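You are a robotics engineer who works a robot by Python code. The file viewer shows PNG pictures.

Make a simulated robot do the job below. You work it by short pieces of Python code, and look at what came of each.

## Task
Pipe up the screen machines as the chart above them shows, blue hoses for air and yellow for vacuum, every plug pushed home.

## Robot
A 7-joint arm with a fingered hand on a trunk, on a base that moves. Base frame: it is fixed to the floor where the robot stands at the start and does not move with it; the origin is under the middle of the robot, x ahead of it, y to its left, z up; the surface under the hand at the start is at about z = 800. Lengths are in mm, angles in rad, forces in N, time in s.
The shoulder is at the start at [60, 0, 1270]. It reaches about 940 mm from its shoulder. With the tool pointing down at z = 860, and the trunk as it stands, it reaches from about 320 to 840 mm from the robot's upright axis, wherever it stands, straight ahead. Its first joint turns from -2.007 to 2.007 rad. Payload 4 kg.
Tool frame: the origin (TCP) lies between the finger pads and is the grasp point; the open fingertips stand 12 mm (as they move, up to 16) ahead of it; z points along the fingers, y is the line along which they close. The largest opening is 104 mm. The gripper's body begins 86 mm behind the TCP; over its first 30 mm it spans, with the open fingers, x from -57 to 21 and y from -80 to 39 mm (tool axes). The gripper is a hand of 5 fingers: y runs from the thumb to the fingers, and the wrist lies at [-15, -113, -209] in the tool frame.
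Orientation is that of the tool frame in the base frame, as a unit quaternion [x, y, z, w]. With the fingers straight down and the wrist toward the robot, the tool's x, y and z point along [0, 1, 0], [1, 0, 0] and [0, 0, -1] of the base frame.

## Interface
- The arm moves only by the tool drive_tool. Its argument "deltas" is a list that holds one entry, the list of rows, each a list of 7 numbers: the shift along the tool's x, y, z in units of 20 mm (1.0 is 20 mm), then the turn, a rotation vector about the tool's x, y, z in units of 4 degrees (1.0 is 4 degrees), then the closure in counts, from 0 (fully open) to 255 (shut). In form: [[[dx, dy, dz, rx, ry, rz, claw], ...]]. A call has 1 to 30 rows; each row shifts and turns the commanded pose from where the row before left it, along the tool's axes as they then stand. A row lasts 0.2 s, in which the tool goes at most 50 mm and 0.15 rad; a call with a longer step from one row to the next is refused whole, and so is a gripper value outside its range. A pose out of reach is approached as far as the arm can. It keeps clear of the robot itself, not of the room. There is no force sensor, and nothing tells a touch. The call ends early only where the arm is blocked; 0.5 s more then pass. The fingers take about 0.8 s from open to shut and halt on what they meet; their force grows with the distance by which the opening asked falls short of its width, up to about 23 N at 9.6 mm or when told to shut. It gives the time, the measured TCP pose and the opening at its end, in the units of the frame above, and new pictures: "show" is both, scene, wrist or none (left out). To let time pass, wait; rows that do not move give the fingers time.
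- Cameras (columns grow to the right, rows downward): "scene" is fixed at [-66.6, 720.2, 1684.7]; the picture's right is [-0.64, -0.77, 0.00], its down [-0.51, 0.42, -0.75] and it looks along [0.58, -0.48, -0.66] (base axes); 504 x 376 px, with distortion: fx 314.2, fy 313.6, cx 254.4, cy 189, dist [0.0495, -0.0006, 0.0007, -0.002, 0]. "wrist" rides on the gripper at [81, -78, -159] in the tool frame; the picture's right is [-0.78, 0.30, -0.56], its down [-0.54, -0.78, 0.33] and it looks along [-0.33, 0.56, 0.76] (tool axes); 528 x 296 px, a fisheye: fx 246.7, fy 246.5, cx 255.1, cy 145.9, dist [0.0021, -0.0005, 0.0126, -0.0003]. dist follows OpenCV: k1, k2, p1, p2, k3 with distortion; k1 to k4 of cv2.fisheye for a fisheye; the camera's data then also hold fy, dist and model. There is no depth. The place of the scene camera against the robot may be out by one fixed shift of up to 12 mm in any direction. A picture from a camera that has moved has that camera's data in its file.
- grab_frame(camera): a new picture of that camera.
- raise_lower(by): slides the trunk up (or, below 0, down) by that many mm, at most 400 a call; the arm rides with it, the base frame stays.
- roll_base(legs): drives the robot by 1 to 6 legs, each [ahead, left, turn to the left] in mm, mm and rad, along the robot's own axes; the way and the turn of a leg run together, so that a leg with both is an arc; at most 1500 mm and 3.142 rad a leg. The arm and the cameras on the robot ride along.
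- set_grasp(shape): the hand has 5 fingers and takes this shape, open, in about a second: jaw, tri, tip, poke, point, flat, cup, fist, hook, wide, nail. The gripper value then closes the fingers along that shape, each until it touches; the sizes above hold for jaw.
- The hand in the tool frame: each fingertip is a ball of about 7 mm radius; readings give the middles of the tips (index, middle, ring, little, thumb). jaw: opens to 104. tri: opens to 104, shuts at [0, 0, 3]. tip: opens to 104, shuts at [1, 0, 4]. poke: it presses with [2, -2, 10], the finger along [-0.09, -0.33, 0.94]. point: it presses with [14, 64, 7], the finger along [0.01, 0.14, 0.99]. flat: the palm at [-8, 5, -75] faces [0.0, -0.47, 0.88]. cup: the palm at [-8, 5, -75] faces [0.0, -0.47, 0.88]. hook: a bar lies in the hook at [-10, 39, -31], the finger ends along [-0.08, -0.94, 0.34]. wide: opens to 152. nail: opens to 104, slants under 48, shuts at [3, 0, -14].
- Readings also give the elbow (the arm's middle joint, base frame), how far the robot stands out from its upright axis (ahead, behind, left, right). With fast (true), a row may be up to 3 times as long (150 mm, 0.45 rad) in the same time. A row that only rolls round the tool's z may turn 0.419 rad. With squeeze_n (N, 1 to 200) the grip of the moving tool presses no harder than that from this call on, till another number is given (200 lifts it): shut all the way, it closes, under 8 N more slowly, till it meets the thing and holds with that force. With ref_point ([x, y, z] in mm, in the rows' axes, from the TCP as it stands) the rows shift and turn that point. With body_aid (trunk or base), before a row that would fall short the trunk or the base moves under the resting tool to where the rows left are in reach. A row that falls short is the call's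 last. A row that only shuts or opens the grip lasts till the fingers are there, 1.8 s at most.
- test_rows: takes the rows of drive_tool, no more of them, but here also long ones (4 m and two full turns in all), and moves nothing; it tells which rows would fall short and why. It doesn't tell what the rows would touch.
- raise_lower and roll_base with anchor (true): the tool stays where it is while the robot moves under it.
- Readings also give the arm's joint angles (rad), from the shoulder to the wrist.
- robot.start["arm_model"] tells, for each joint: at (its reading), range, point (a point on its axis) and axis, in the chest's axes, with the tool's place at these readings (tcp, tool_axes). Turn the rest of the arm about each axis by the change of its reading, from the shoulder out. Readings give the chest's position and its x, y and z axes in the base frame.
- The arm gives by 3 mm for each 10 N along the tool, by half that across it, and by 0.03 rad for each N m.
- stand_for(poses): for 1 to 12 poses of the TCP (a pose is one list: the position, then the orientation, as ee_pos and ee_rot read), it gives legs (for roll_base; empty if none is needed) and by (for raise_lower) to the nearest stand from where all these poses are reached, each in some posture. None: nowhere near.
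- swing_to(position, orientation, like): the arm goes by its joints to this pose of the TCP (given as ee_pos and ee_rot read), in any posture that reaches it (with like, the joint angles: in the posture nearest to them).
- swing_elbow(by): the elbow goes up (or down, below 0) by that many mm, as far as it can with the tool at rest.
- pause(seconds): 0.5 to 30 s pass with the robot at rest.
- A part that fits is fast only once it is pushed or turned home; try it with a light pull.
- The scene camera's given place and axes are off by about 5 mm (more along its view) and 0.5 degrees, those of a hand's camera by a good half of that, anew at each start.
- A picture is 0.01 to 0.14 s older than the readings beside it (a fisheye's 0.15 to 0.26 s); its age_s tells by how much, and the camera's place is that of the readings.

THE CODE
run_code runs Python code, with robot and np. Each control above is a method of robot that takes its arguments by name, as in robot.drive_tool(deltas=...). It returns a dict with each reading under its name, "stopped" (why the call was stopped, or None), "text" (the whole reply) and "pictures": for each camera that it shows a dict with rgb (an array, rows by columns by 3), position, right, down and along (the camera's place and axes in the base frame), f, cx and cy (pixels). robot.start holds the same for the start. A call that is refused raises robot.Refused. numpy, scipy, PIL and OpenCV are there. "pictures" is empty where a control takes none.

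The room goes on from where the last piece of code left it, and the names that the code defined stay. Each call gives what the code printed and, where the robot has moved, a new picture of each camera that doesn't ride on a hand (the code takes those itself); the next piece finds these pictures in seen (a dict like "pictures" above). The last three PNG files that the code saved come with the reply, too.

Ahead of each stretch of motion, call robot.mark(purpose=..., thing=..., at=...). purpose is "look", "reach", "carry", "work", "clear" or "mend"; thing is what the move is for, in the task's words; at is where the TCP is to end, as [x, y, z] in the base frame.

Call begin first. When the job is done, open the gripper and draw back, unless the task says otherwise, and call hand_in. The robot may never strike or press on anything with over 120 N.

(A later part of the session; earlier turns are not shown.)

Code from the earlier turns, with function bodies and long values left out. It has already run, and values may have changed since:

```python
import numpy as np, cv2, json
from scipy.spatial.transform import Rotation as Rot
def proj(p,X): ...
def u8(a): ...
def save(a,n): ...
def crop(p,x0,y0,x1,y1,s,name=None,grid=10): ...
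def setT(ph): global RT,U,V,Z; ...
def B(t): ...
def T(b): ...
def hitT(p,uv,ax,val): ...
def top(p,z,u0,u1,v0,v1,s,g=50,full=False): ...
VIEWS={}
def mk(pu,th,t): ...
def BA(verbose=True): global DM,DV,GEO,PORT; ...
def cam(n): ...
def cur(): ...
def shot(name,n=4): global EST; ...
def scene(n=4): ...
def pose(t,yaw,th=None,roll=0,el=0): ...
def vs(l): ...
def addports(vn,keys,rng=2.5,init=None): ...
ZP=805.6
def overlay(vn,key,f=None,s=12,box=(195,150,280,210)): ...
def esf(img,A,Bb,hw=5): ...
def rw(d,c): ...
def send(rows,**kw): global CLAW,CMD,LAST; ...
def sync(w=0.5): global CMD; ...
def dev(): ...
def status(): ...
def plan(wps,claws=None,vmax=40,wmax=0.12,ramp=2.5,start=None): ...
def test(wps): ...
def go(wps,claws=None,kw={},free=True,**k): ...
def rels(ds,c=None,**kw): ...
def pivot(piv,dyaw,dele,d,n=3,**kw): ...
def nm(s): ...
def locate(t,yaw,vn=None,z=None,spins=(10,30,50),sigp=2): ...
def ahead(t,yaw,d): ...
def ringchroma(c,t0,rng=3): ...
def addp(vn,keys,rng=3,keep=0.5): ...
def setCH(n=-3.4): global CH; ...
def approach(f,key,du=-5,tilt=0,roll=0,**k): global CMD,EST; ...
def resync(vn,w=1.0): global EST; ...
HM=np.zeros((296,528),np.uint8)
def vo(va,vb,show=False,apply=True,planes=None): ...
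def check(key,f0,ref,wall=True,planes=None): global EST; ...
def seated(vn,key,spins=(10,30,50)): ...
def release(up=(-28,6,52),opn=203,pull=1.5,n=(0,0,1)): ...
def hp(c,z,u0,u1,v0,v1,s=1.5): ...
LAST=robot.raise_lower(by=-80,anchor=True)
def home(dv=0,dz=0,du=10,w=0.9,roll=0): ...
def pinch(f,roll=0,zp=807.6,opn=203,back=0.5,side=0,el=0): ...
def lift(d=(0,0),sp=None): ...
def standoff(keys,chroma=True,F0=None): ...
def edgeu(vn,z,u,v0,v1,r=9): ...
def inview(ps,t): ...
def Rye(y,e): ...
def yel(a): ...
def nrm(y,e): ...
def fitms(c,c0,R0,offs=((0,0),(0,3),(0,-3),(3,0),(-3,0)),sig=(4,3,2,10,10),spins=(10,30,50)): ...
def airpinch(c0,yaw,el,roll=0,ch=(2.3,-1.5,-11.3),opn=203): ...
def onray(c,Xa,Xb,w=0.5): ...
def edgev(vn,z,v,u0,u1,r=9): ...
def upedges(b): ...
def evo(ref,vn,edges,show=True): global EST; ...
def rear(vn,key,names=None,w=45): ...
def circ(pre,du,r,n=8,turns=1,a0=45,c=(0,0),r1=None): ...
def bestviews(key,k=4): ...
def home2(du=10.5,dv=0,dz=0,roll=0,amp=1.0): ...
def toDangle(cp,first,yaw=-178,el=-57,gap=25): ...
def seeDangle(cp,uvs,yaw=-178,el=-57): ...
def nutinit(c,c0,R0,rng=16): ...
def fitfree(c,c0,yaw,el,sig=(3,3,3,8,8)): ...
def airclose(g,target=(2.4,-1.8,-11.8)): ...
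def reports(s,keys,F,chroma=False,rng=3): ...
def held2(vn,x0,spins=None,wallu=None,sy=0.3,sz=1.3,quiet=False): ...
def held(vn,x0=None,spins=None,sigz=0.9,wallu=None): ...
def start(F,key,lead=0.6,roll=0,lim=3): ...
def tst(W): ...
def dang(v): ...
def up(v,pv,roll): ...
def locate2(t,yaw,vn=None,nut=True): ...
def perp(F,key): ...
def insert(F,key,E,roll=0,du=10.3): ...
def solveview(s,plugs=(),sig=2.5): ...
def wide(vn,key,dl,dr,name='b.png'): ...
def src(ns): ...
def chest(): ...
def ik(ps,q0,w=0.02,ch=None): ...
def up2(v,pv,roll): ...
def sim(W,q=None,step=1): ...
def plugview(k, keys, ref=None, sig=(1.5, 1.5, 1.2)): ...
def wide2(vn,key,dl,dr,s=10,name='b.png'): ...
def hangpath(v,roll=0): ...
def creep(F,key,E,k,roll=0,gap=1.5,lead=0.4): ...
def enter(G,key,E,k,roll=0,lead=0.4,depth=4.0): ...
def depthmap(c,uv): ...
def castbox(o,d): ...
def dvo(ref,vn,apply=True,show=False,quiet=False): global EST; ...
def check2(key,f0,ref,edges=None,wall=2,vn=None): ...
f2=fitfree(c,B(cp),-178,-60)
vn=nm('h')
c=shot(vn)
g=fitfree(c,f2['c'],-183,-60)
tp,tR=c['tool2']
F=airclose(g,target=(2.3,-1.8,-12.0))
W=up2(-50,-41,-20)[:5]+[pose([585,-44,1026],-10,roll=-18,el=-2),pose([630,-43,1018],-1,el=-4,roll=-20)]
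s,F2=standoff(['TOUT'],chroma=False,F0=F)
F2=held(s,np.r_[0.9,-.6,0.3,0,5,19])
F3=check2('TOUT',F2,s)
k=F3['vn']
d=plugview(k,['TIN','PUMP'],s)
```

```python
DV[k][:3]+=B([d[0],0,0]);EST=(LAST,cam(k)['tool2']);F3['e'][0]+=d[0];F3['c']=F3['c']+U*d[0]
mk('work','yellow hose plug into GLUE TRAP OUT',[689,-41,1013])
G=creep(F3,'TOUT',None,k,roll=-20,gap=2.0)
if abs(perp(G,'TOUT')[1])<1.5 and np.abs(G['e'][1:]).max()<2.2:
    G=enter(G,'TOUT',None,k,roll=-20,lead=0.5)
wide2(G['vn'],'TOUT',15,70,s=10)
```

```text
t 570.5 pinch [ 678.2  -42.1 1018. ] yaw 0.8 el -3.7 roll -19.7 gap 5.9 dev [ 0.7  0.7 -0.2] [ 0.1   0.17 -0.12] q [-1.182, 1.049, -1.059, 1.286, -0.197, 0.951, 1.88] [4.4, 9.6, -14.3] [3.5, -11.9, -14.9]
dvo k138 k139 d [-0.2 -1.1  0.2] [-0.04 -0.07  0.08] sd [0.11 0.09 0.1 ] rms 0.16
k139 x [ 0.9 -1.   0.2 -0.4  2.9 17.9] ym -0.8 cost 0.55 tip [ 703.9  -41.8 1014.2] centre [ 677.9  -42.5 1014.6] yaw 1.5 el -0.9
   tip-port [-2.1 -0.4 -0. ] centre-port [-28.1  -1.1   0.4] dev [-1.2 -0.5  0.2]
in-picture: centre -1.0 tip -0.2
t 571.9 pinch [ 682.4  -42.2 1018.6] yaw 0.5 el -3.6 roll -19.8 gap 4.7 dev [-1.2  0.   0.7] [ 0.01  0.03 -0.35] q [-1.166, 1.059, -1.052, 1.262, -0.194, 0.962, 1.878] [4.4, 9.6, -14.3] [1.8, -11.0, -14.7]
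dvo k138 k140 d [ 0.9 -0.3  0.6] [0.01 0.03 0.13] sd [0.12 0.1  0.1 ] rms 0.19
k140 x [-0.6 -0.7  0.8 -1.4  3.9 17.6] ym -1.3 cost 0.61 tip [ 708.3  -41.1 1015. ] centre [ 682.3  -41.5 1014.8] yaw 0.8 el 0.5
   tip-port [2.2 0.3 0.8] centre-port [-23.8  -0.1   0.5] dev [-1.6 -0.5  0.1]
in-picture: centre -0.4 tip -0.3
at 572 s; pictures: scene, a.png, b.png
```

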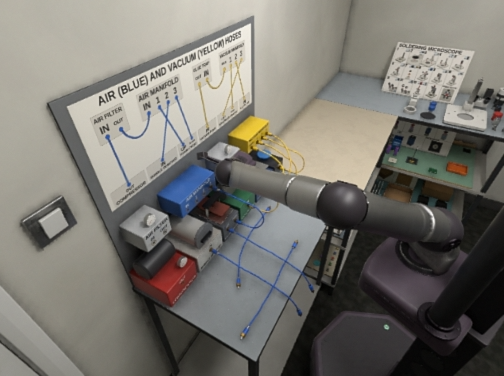

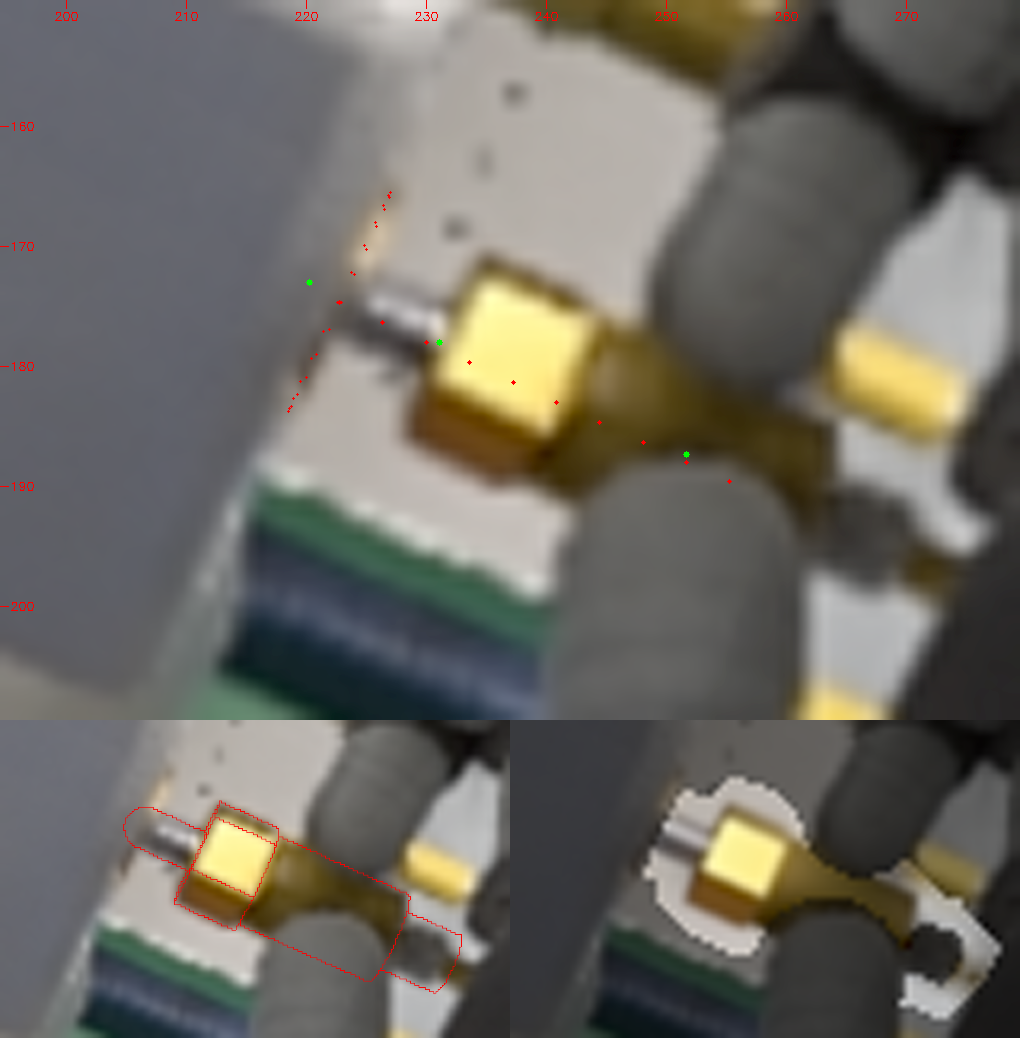

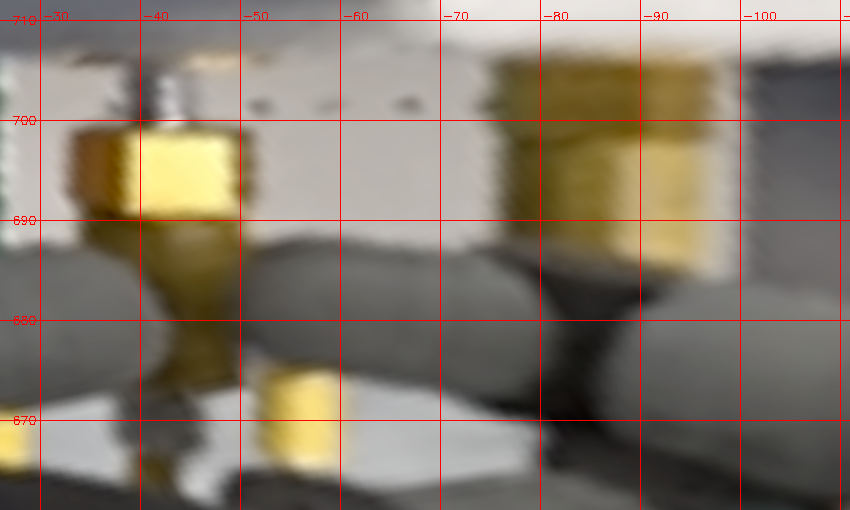

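```python
home2(10.2,0.3,-0.3,roll=-20)
H=check2('TOUT',G,k);wide2(H['vn'],'TOUT',15,70,s=10)
```

```text
t 574.2 pinch [ 689.5  -42.4 1018.1] yaw 0.8 el -3.5 roll -19.9 gap 4.9 dev [-4.3 -1.5  0.9] [-0.04 -0.03 -0.11] q [-1.143, 1.073, -1.045, 1.22, -0.19, 0.977, 1.871] [4.4, 9.6, -14.3] [1.4, -10.8, -14.5]
dvo k138 k141 d [ 1.4  0.3 -0.4] [-0.05 -0.02  0.14] sd [0.16 0.1  0.11] rms 0.21
k141 x [-2.  -1.2  0.1 -1.9  4.  14.7] ym -1.4 cost 0.66 tip [ 714.3  -41.6 1014.8] centre [ 688.3  -41.8 1014.5] yaw 0.6 el 0.7
   tip-port [ 8.2 -0.2  0.6] centre-port [-17.8  -0.4   0.3] dev [-4.3 -1.6  1. ]
at 574 s; pictures: scene, a.png, b.png
```

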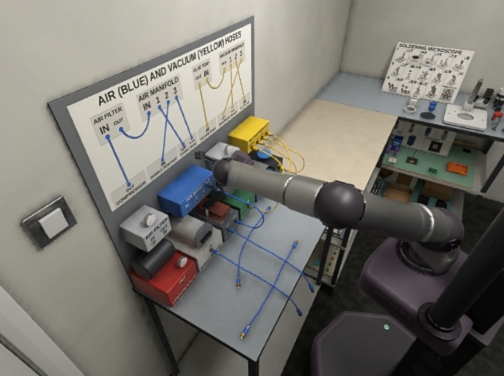

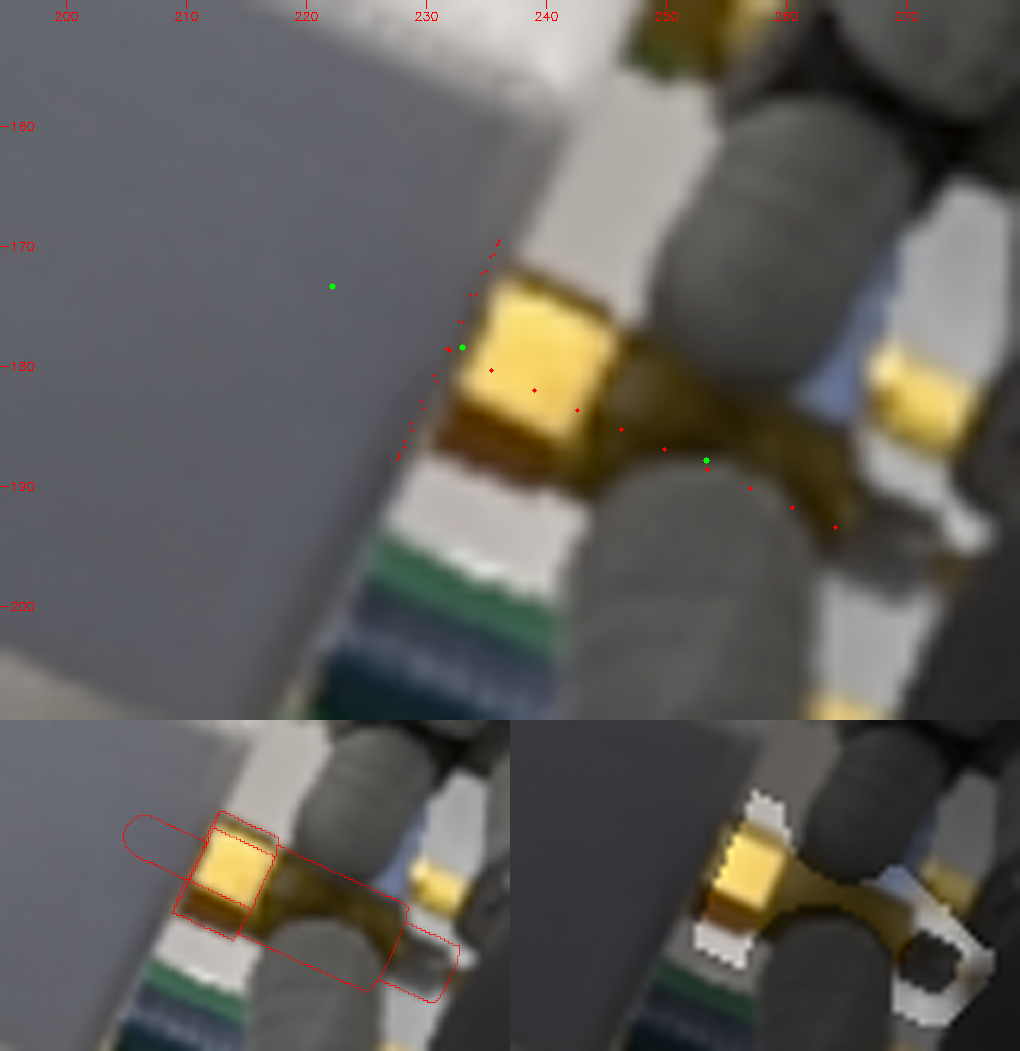

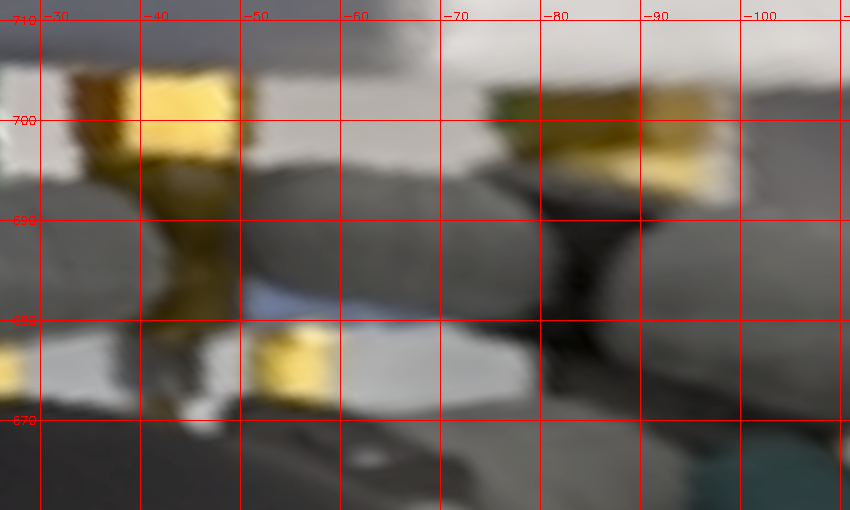

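```python
mk('clear','yellow hose plug in GLUE TRAP OUT',[655,-24,1068])
release(up=(-34,18,50),opn=208,pull=2.0,n=(0,0.34,0.94))
vn=nm('r');shot(vn);[seated(vn,k_) for k_ in ('TOUT','TIN','MAIN')];wide2(vn,'TOUT',15,170,s=7)
crop(cam(vn),0,0,528,296,3,'a.png',grid=20);None
```

```text
t 575.0 pinch [ 688.2  -41.6 1017.8] yaw 0.9 el -3.8 roll -19.7 gap 4.8 dev [ 0.6 -0.2  0.3] [ 0.09  0.2  -0.02] q [-1.154, 1.066, -1.049, 1.237, -0.192, 0.967, 1.871] [4.4, 9.6, -14.3] [1.5, -10.3, -15.3]
t 576.8 pinch [ 655.7  -24.  1066.6] yaw 1.0 el -3.7 roll -19.9 gap 19.9 dev [ 1.2 -0.7 -0.9] [-0.07  0.11  0.11] q [-1.265, 0.951, -1.103, 1.318, -0.23, 1.019, 1.841] [3.6, 17.0, -14.2] [3.1, -17.8, -15.7]
r142 TOUT centre-port [-18.9  -0.3  -0. ] [-1.9 -0.3 -0.  -1.9  0.9 -3. ] cost 0.49
r142 TIN centre-port [-18.9  -0.4   0.1] [-1.9 -0.4  0.1 -1.2  0.7 30.8] cost 0.51
r142 MAIN centre-port [-19.   -1.    0.2] [-2.  -1.   0.2 -1.1 -0.2 11.3] cost 0.50
at 577 s; pictures: scene, b.png, a.png
```

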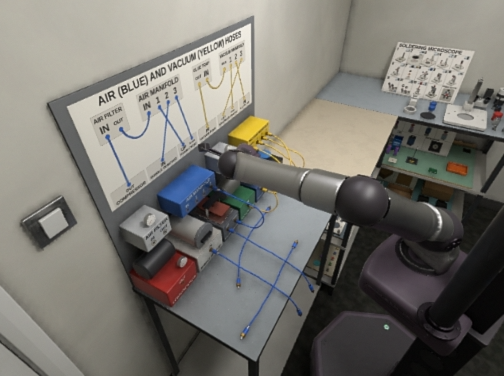

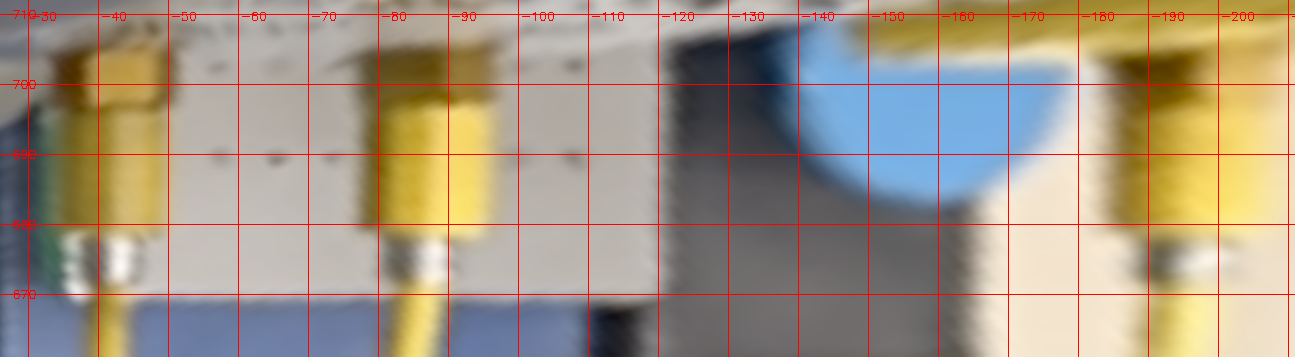

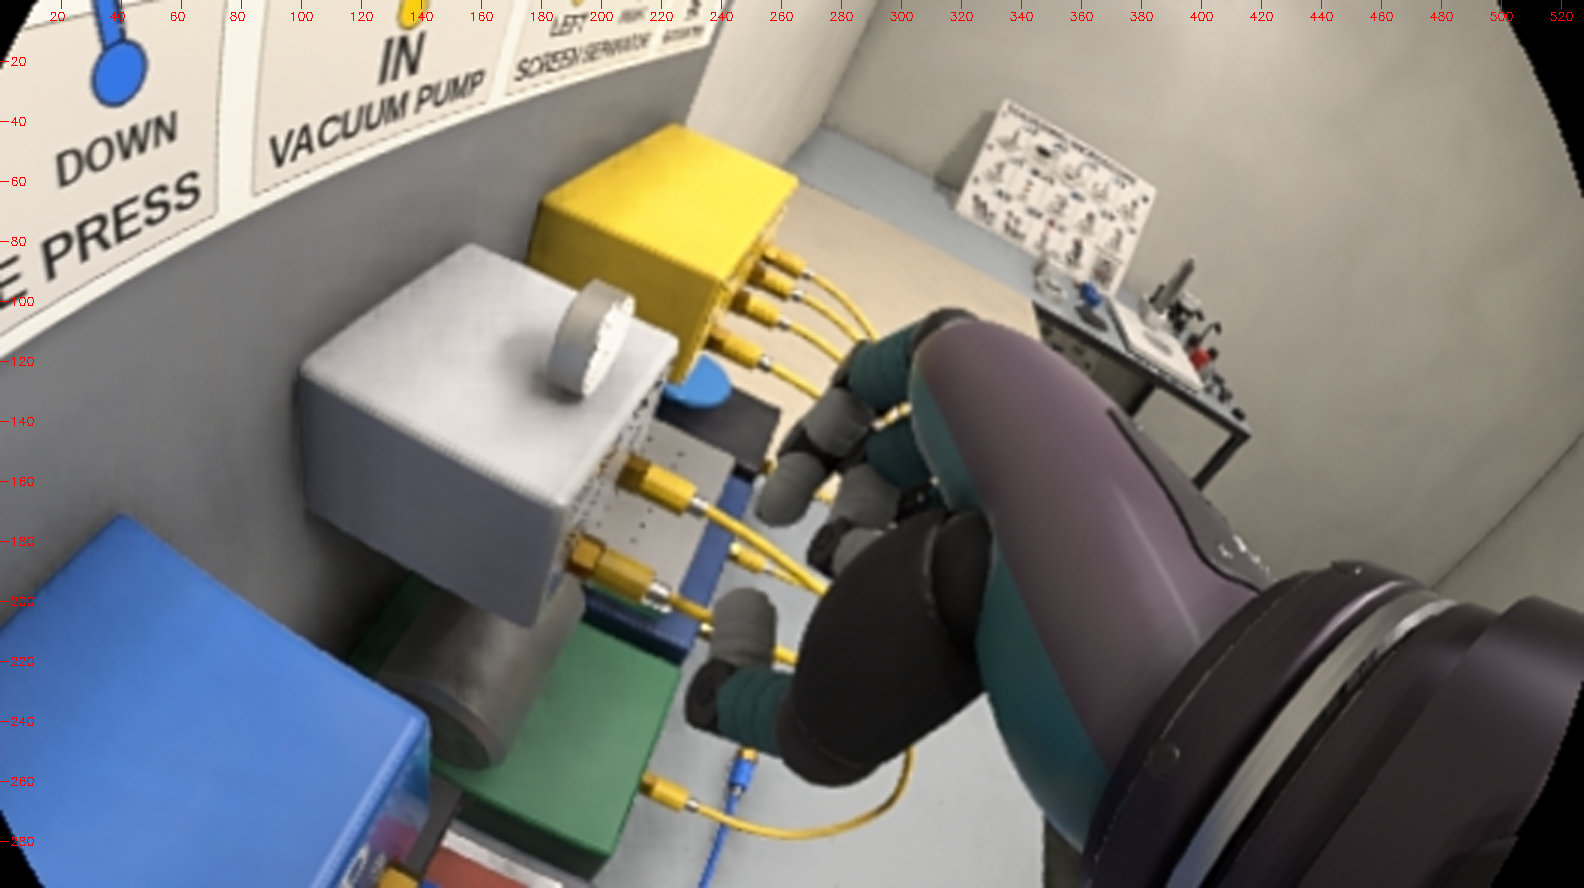

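```python
def sh(W,dv): return [(w[0]-dv*V,w[1]) for w in W]
Wp=[pose([590,-35,1085],12,roll=-10),pose([520,-60,1080],35)]
A1=[pose([470,240,960],90),pose([500,232,870],118),pose([515,222,829],125),pose([515,222,807],125),pose([515,228,830],125),pose([540,300,838],102),pose([560,400,845],92),pose([558,470,858],88,el=4),pose([520,485,960],70,el=12),pose([450,440,1090],38,el=18)]+hangpath(330,0)
A2=[pose([600,334,898],0,el=-9)]+dang(333)[1:]+up2(333,342.6,0)
for dv in (270,300,330):
    print(dv,tst(Wp+sh(A1,dv)),'|',tst(Wp+sh([A1[i] for i in (0,3,7,9,10,12,15)]+A2,dv)))
    for v_,pv in ((192,115),(95,153)):
        print('   ',v_,tst(sh([pose([600,v_,1070],0)]+[pose([480,v_,1020],-45)]+dang(v_)[2:]+up2(v_,pv,-20),dv)))
p=scene(8);save(np.hstack([cv2.resize(top(p,0,-500,500,-400,900,0.8,g=100,full=True),None,fx=1,fy=1)]),'a.png')
save(top(p,805,300,700,-150,450,2.2),'b.png');print(LAST['robot x, y, heading'],LAST['stands out'])
```

```text
270 ok | ok
    192 ok
    95 ok
300 ok | ok
    192 ok
    95 ok
330 ok | ok
    192 ok
    95 ok
[-0.8, 3.2, -0.004] [642.0, 276.0, 402.0, 276.0]
at 577 s; pictures: scene, a.png, b.png
```

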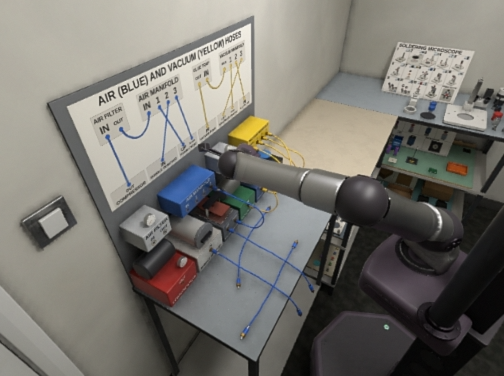

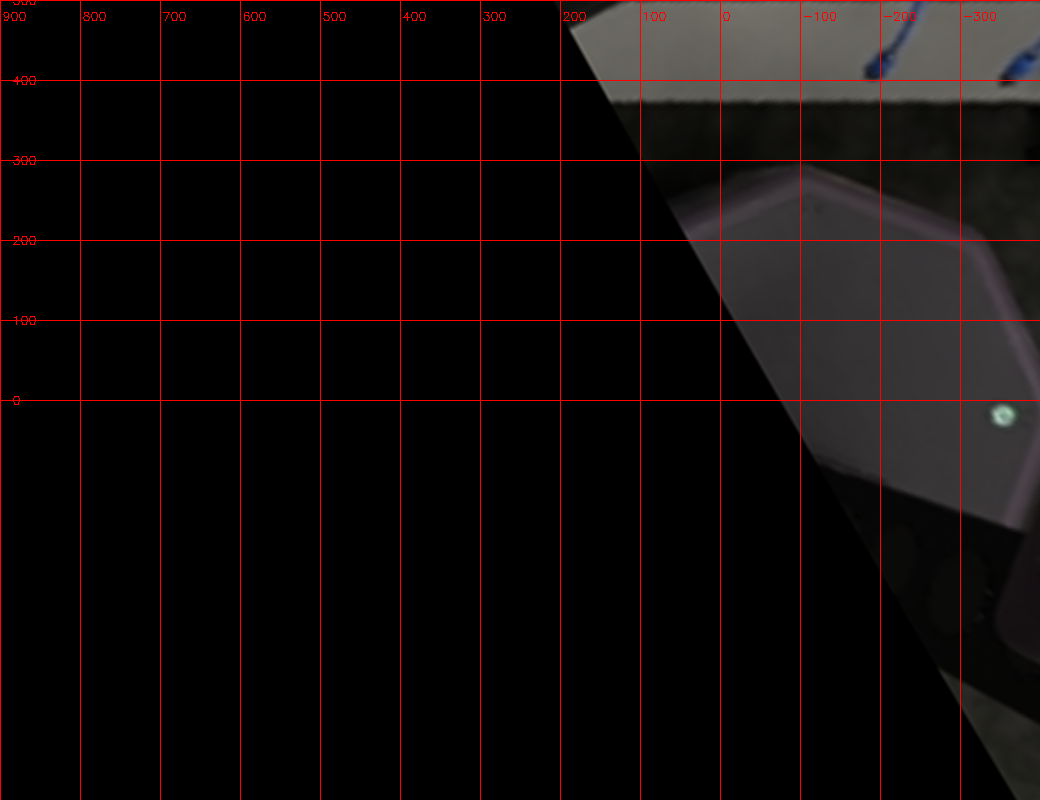

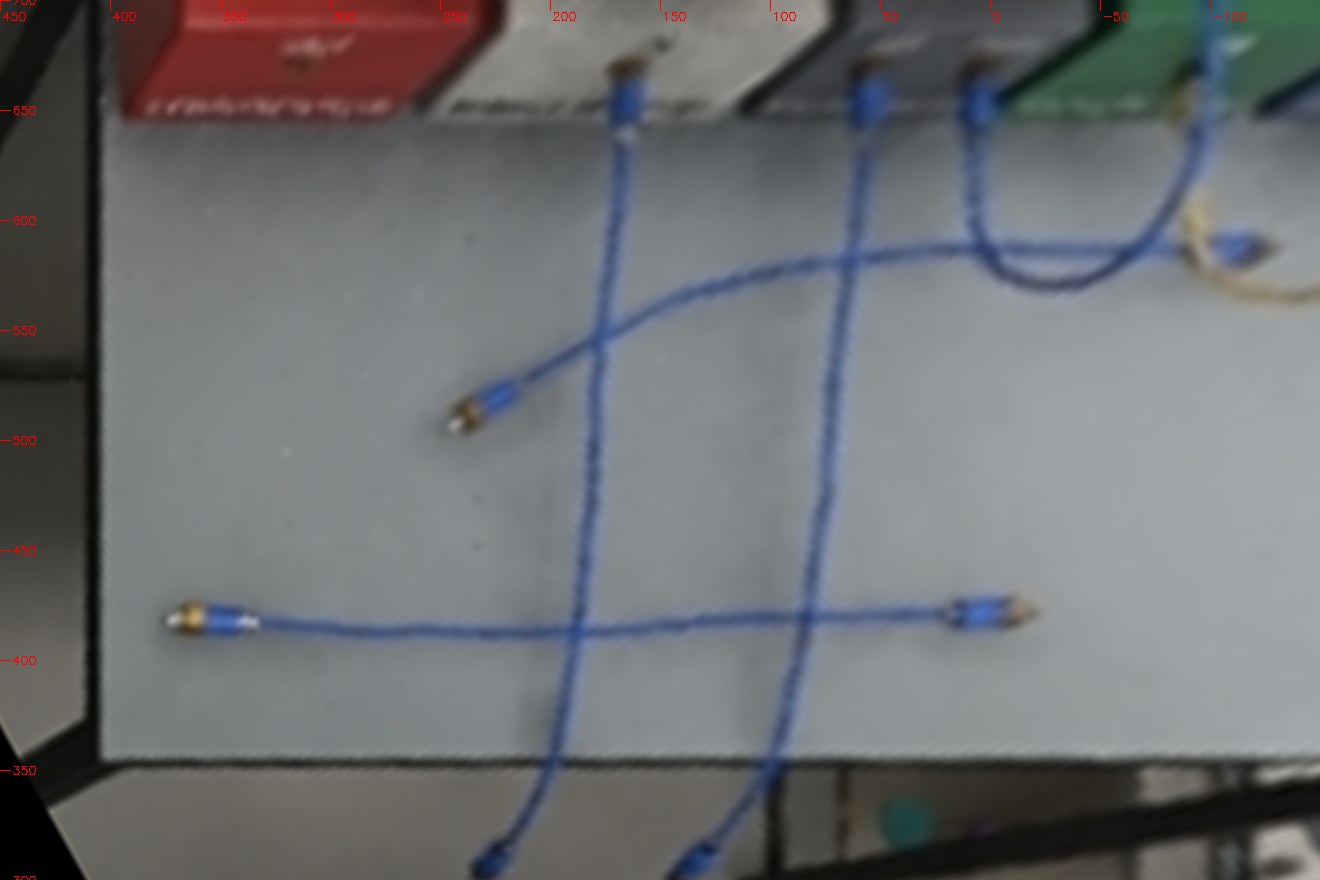

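```python
tg=[B([u_,v_,0]) for u_ in (-250,0,250) for v_ in (300,450,620)]
sc=[]
for n_ in VIEWS:
    try:
        c=cam(n_);uv=proj(c,np.array(tg));fw=((np.array(tg)-c['position'])@c['along'])>0
        ok=fw&(uv[:,0]>5)&(uv[:,0]<520)&(uv[:,1]>2)&(uv[:,1]<294);ok=[o and HM[int(q[1]),int(q[0])]<0.1 for o,q in zip(ok,uv)]
        sc.append((sum(ok),n_))
    except Exception as e: pass
sc.sort(reverse=True);print(sc[:12])
ims=[u8(255*(top(cam(n_),0,-500,500,-100,1000,0.4,g=100,full=False)/255.)**0.5) for _,n_ in sc[:6]]
save(vs([np.hstack(ims[:3]),np.hstack(ims[3:])]),'a.png')
```

```text
[(np.int64(7), 'h113'), (np.int64(6), 'h115'), (np.int64(6), 'h114'), (np.int64(6), 'c85'), (np.int64(6), 'c116'), (np.int64(5), 'h84'), (np.int64(5), 'h75'), (np.int64(5), 'c76'), (np.int64(4), 'h60'), (np.int64(4), 'h27'), (np.int64(4), 'c61'), (np.int64(4), 'c106')]
at 577 s; pictures: a.png
```

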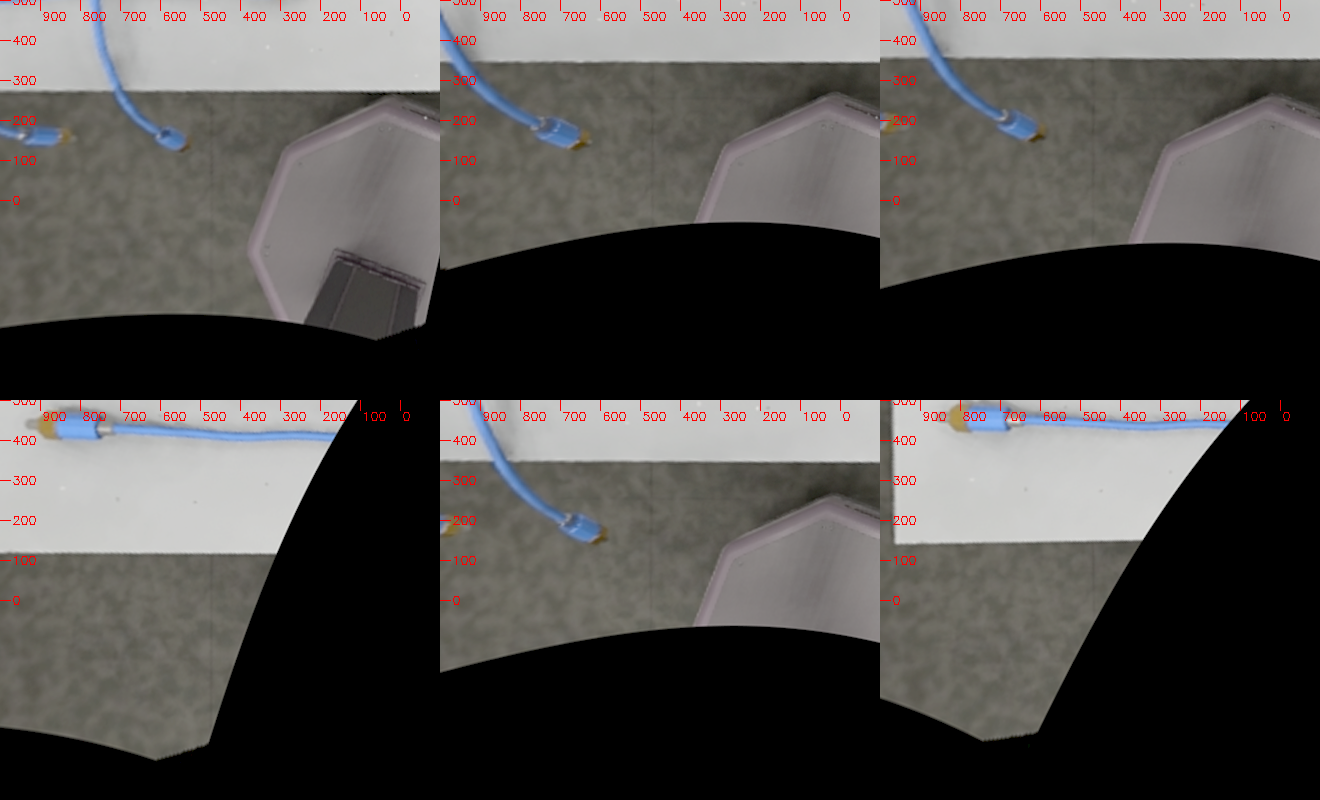

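```python
mk('reach','blue hose for COMPRESSOR to AIR FILTER IN',[515,222,807])
go(Wp,[207,207],vmax=38,wmax=0.13)
before=cur();h_=LAST['robot x, y, heading'][2];d=Rot.from_euler('z',-h_).apply(300*V)
r=robot.roll_base(legs=[[float(d[0]),float(d[1]),0.0]]);print(r['text']);LAST=r;EST=None;CMD=cur();status()
vn=nm('n');c=shot(vn);a=crop(c,0,0,528,296,3,None,grid=20)
for k_ in PORT:
    if (PORT[k_]-c['position'])@c['along']>0: cv2.circle(a,tuple(int(i) for i in (proj(c,PORT[k_])+.5)*3),3,(255,0,0),-1)
save(a,'a.png')
```

```text
t 578.9 pinch [ 520.1  -59.  1080.3] yaw 35.0 el 0.1 roll 0.0 gap 19.9 dev [0.1 1.  0.3] [ 0.07 -0.04  0.04] q [-1.569, 0.127, -1.265, 2.019, -0.456, 0.454, 1.421] [3.6, 17.0, -14.2] [3.1, -17.8, -15.7]
time: 581.2
ee_pos: [401.1, 407.8, 1065.2]
ee_rot: [0.867, 0.461, 0.168, -0.09]
finger_gap: 19.9
shape: nail
fingertips: [[3.6, 17.0, -14.2], [-9.2, -4.0, -46.6], [-25.5, -6.8, -55.0], [-36.8, -7.0, -61.8], [3.1, -17.8, -15.7]]
joint angles: [-1.573, 0.126, -1.269, 2.019, -0.459, 0.456, 1.424]
elbow: [-48.2, 316.7, 1417.3]
trunk travel left (down, up): [-650.0, 340.0]
robot x, y, heading: [-105.1, 273.7, -0.005]
stands out: [555.0, 276.0, 276.0, 276.0]
chest position: [-106.0, 275.8, 1070.3]
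chest axes: [[1.0, 0.0001, -0.0007], [-0.0001, 1.0, -0.0012], [0.0007, 0.0012, 1.0]]
t 581.2 pinch [ 518.   236.1 1079.1] yaw 35.1 el -0.0 roll 0.1 gap 19.9 dev [-0.  0. -0.] [0. 0. 0.] q [-1.573, 0.126, -1.269, 2.019, -0.459, 0.456, 1.424] [3.6, 17.0, -14.2] [3.1, -17.8, -15.7]
at 581 s; pictures: scene, a.png
```

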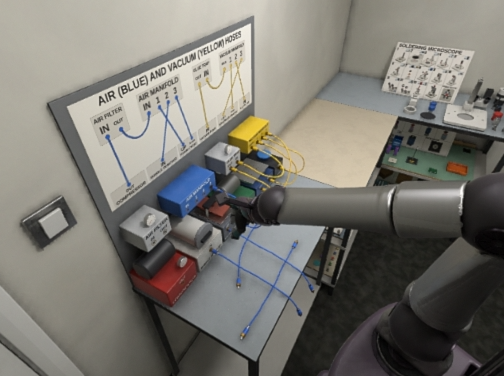

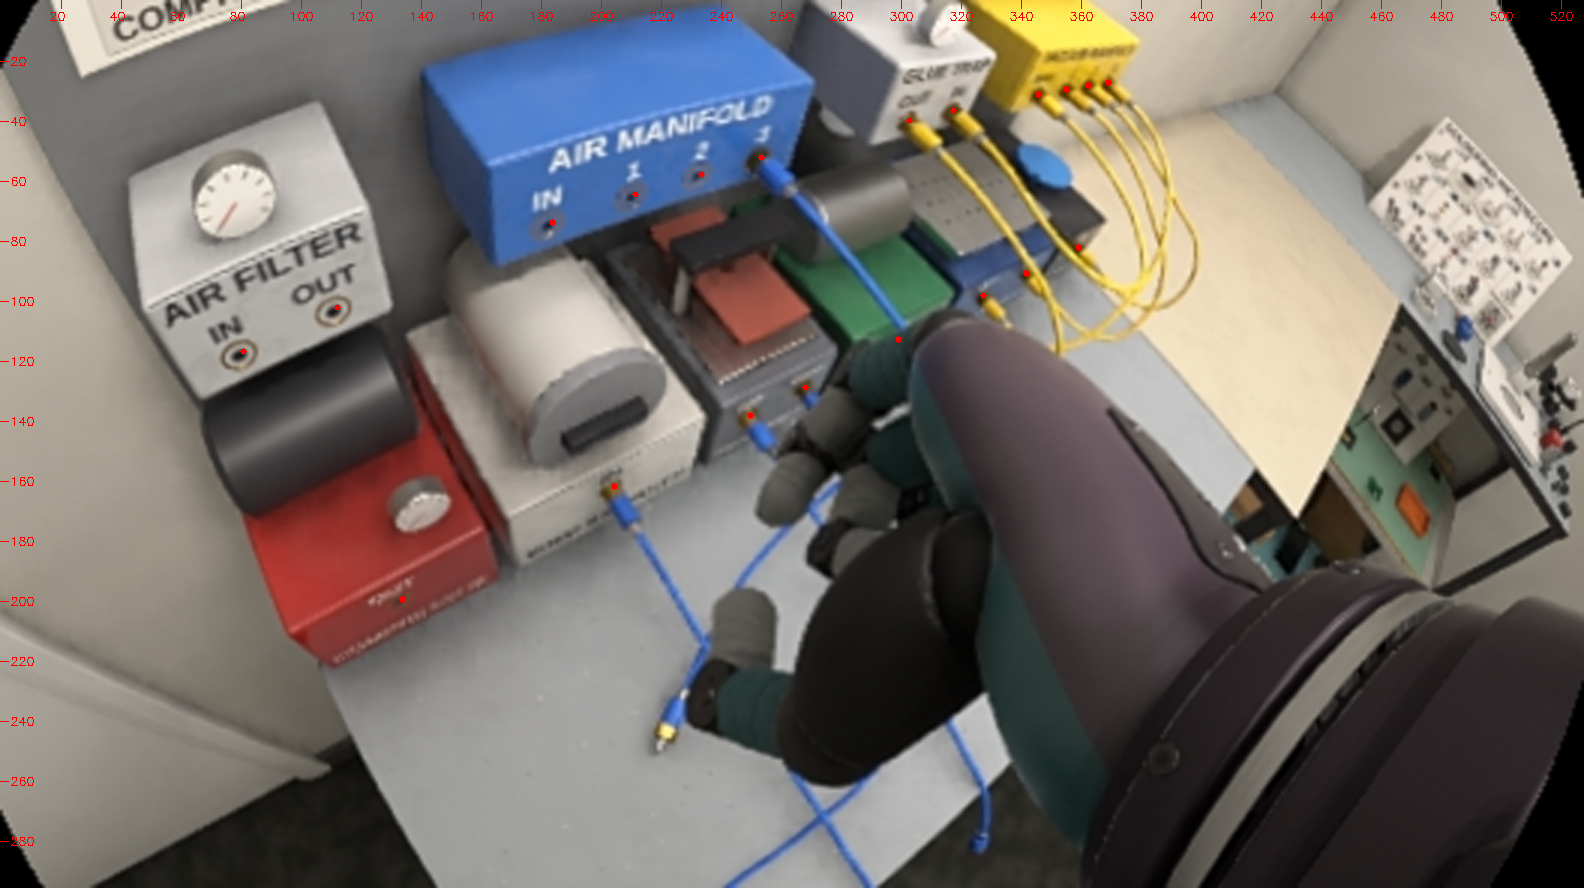

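```python
k_=addports(vn,['FIN','FOUT']);k2=addp(vn,['MIN','M1','M2']);BA(False);setT(GEO[0]);print(T(DV[vn][:3]).round(1),GEO[1:].round(1),{q:T(PORT[q])[1].round(1) for q in ('FIN','FOUT','MIN','M1','M2','M3','COMP')})
c=cam(vn);a1=hitT(c,(219.3,248.5),2,ZP);a2=hitT(c,(227.8,230.5),2,ZP);print(a1.round(1),a2.round(1),np.degrees(np.arctan2(*(a1-a2)[1::-1])))
t=(517,222);yw=120
W=[pose([480,238,970],85),pose([502,236,875],113),pose([*t,829],yw)];print(tst(W+A1[3:]))
go(W,[207,207,207],vmax=40,wmax=0.13);print(T(LAST['elbow']))
f=locate2(t,yw,nut=True);crop(cam(f['vn']),0,0,528,296,3,'b.png',grid=20);None
```

```text
n143 FIN 0.08 [-1.3  1.3]; FOUT 0.07 [-1.4  1.3]
n143 MIN 0.62 [-1.5  0.9]; M1 0.55 [-1.6  1.1]; M2 0.56 [-1.4  1.1]
[ 0.4 -1.6  0.4] [ 645.6  849.8  706.1 1014.2] {'FIN': np.float64(342.5), 'FOUT': np.float64(298.5), 'MIN': np.float64(196.5), 'M1': np.float64(152.6), 'M2': np.float64(114.5), 'M3': np.float64(76.5), 'COMP': np.float64(330.0)}
[506.5 243.3 805.6] [525.3 211.4 805.6] 120.46031822959192
ok
t 585.0 pinch [519.7 221.6 830.5] yaw 119.7 el -0.0 roll -0.1 gap 19.9 dev [ 2.7 -0.4  1.5] [ 0.01 -0.1  -0.3 ] q [-0.225, 0.888, -0.379, 1.735, 1.391, 1.03, -1.836] [3.6, 17.0, -14.2] [3.1, -17.8, -15.7]
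[ 320.91895526  234.89551753 1290.8       ]
h144 plug [519.4 223.3 805.6] yaw 122.1 [ 0.1 -0.7 -0.   2.1  1.2 28.8] cost 0.18
at 585 s; pictures: scene, a.png, b.png
```

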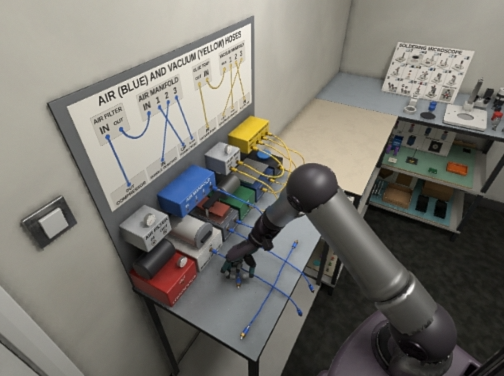

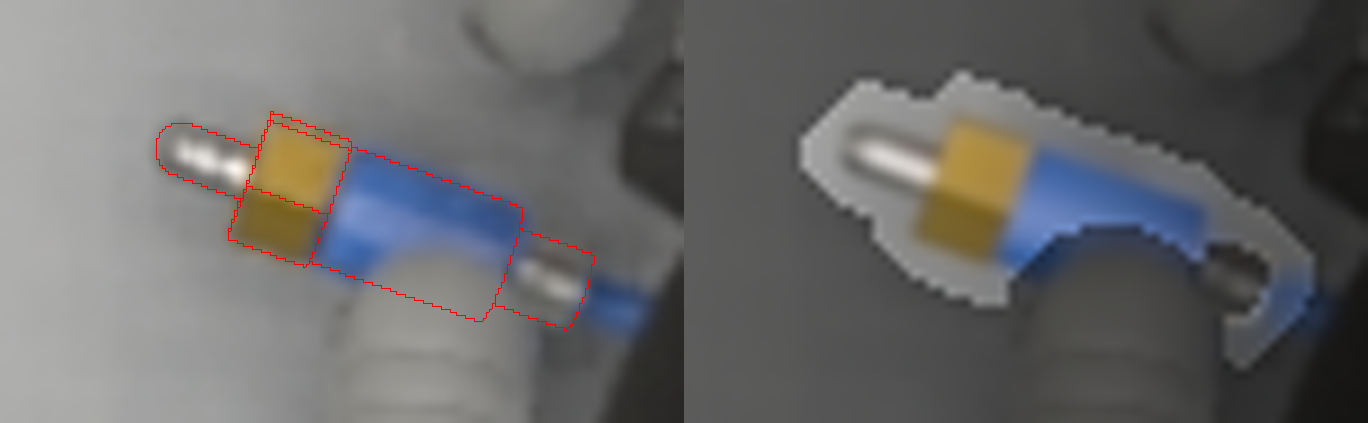

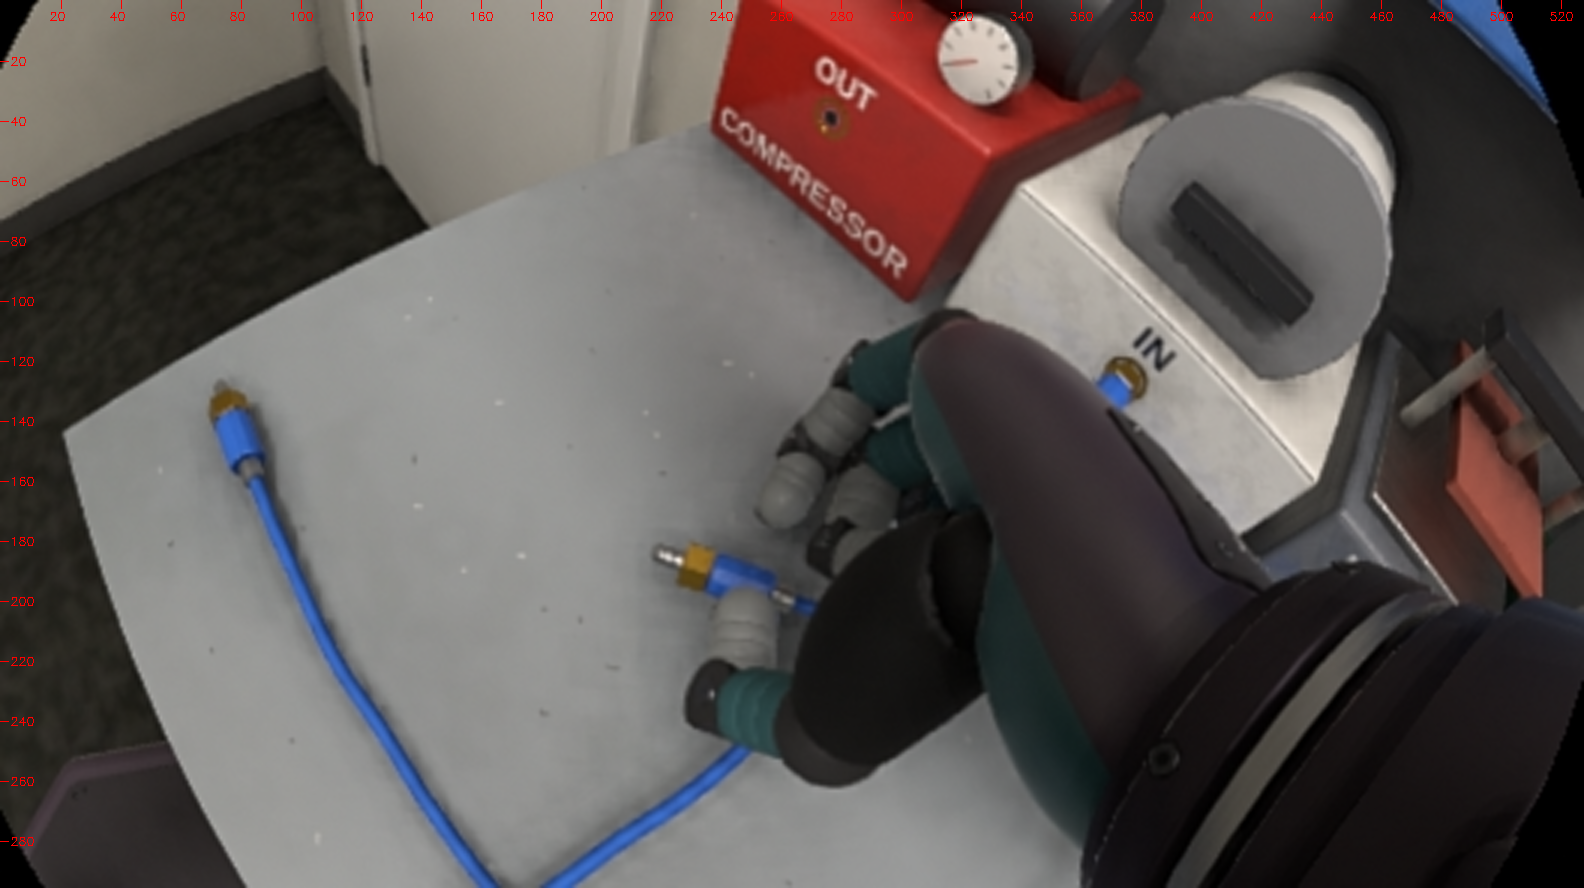

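```python
hv=f['vn'];k_=addports(hv,['COMP']);save(cv2.resize(k_,None,fx=3,fy=3),'b.png')
pinch(f,opn=207,back=1.0)
F=lift((-2,10))
```

```text
h144 COMP 0.26 [1.3 0.1]
t 586.3 pinch [517.8 221.8 807.6] yaw 122.2 el -0.1 roll -0.1 gap 19.9 dev [-2.1 -0.6  0. ] [-0.02 -0.12  0.11] q [-0.222, 0.955, -0.374, 1.698, 1.4, 1.042, -1.881] [3.6, 17.0, -14.2] [3.1, -17.8, -15.7]
t 587.4 pinch [517.8 222.4 807.4] yaw 122.2 el -0.1 roll -0.1 gap 10.4 dev [-2.1 -0.  -0.2] [-0.02 -0.12  0.11] q [-0.222, 0.955, -0.372, 1.698, 1.4, 1.042, -1.883] [3.1, 11.0, -13.7] [2.9, -14.1, -16.2]
t 588.9 pinch [516.6 233.1 827.7] yaw 122.1 el -0.0 roll 0.1 gap 6.0 dev [-1.3  0.7 -1.9] [-0.05  0.05  0.03] q [-0.244, 0.894, -0.375, 1.733, 1.379, 1.037, -1.845] [3.9, 9.0, -13.4] [2.4, -12.9, -15.4]
c145 x [-0.6 -0.3  1.1  3.7 -0.5 30.6] ym -0.0 cost 0.24 tip [498.8 253.3 825. ] centre [514.  232.2 825.2] yaw 125.8 el -0.5
at 590 s; pictures: scene, b.png, a.png
```

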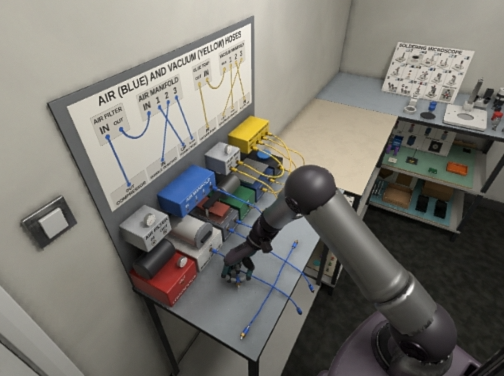

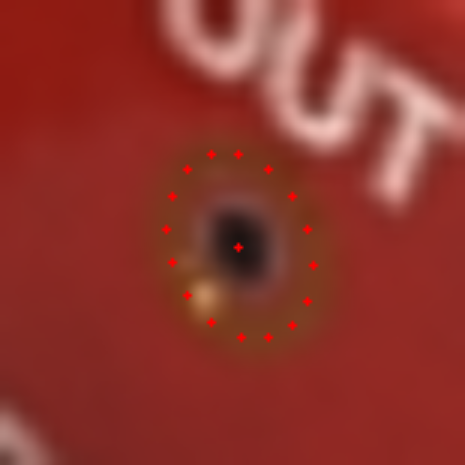

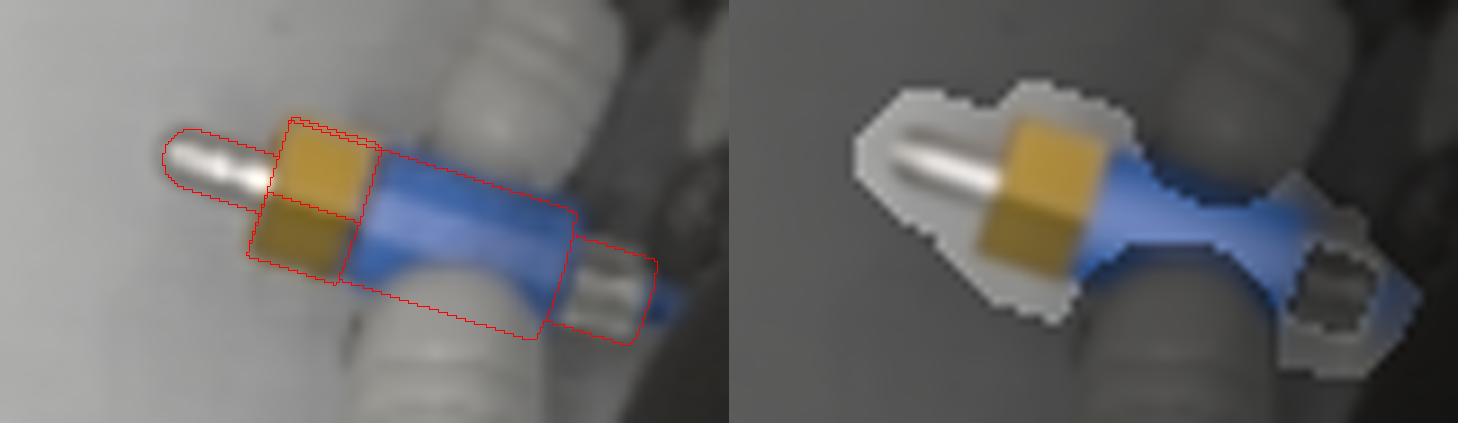

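```python
sync(1.0);mk('carry','blue hose plug to COMPRESSOR OUT',[628,330,849])
Wa=[pose([536,300,834],104),pose([558,400,842],92),pose([556,480,856],88,el=4),pose([530,505,930],76,el=10)]
Wb=[pose([470,455,1060],45,el=18),pose([415,370,1135],15,el=22),pose([392,333,1176],2,el=22)]
print(tst(Wa+Wb+hangpath(330,0)[1:]))
go(Wa,[255]*4,kw=dict(squeeze_n=20),vmax=26,wmax=0.12,ramp=2.5);print(T(LAST['elbow']))
p=scene(4);save(top(p,805,300,700,-150,560,1.9),'a.png')
```

```text
ok
t 593.3 pinch [527.5 505.4 931.6] yaw 76.5 el 9.8 roll -0.1 gap 4.9 dev [-2.5  0.4  1.6] [-0.2  -0.1   0.43] q [-1.169, 0.543, -0.475, 2.051, 2.587, 0.284, -1.614] [3.4, 8.4, -13.4] [3.4, -11.9, -14.6]
[ 179.9416353   403.25434639 1370.1       ]
at 593 s; pictures: scene, a.png
```

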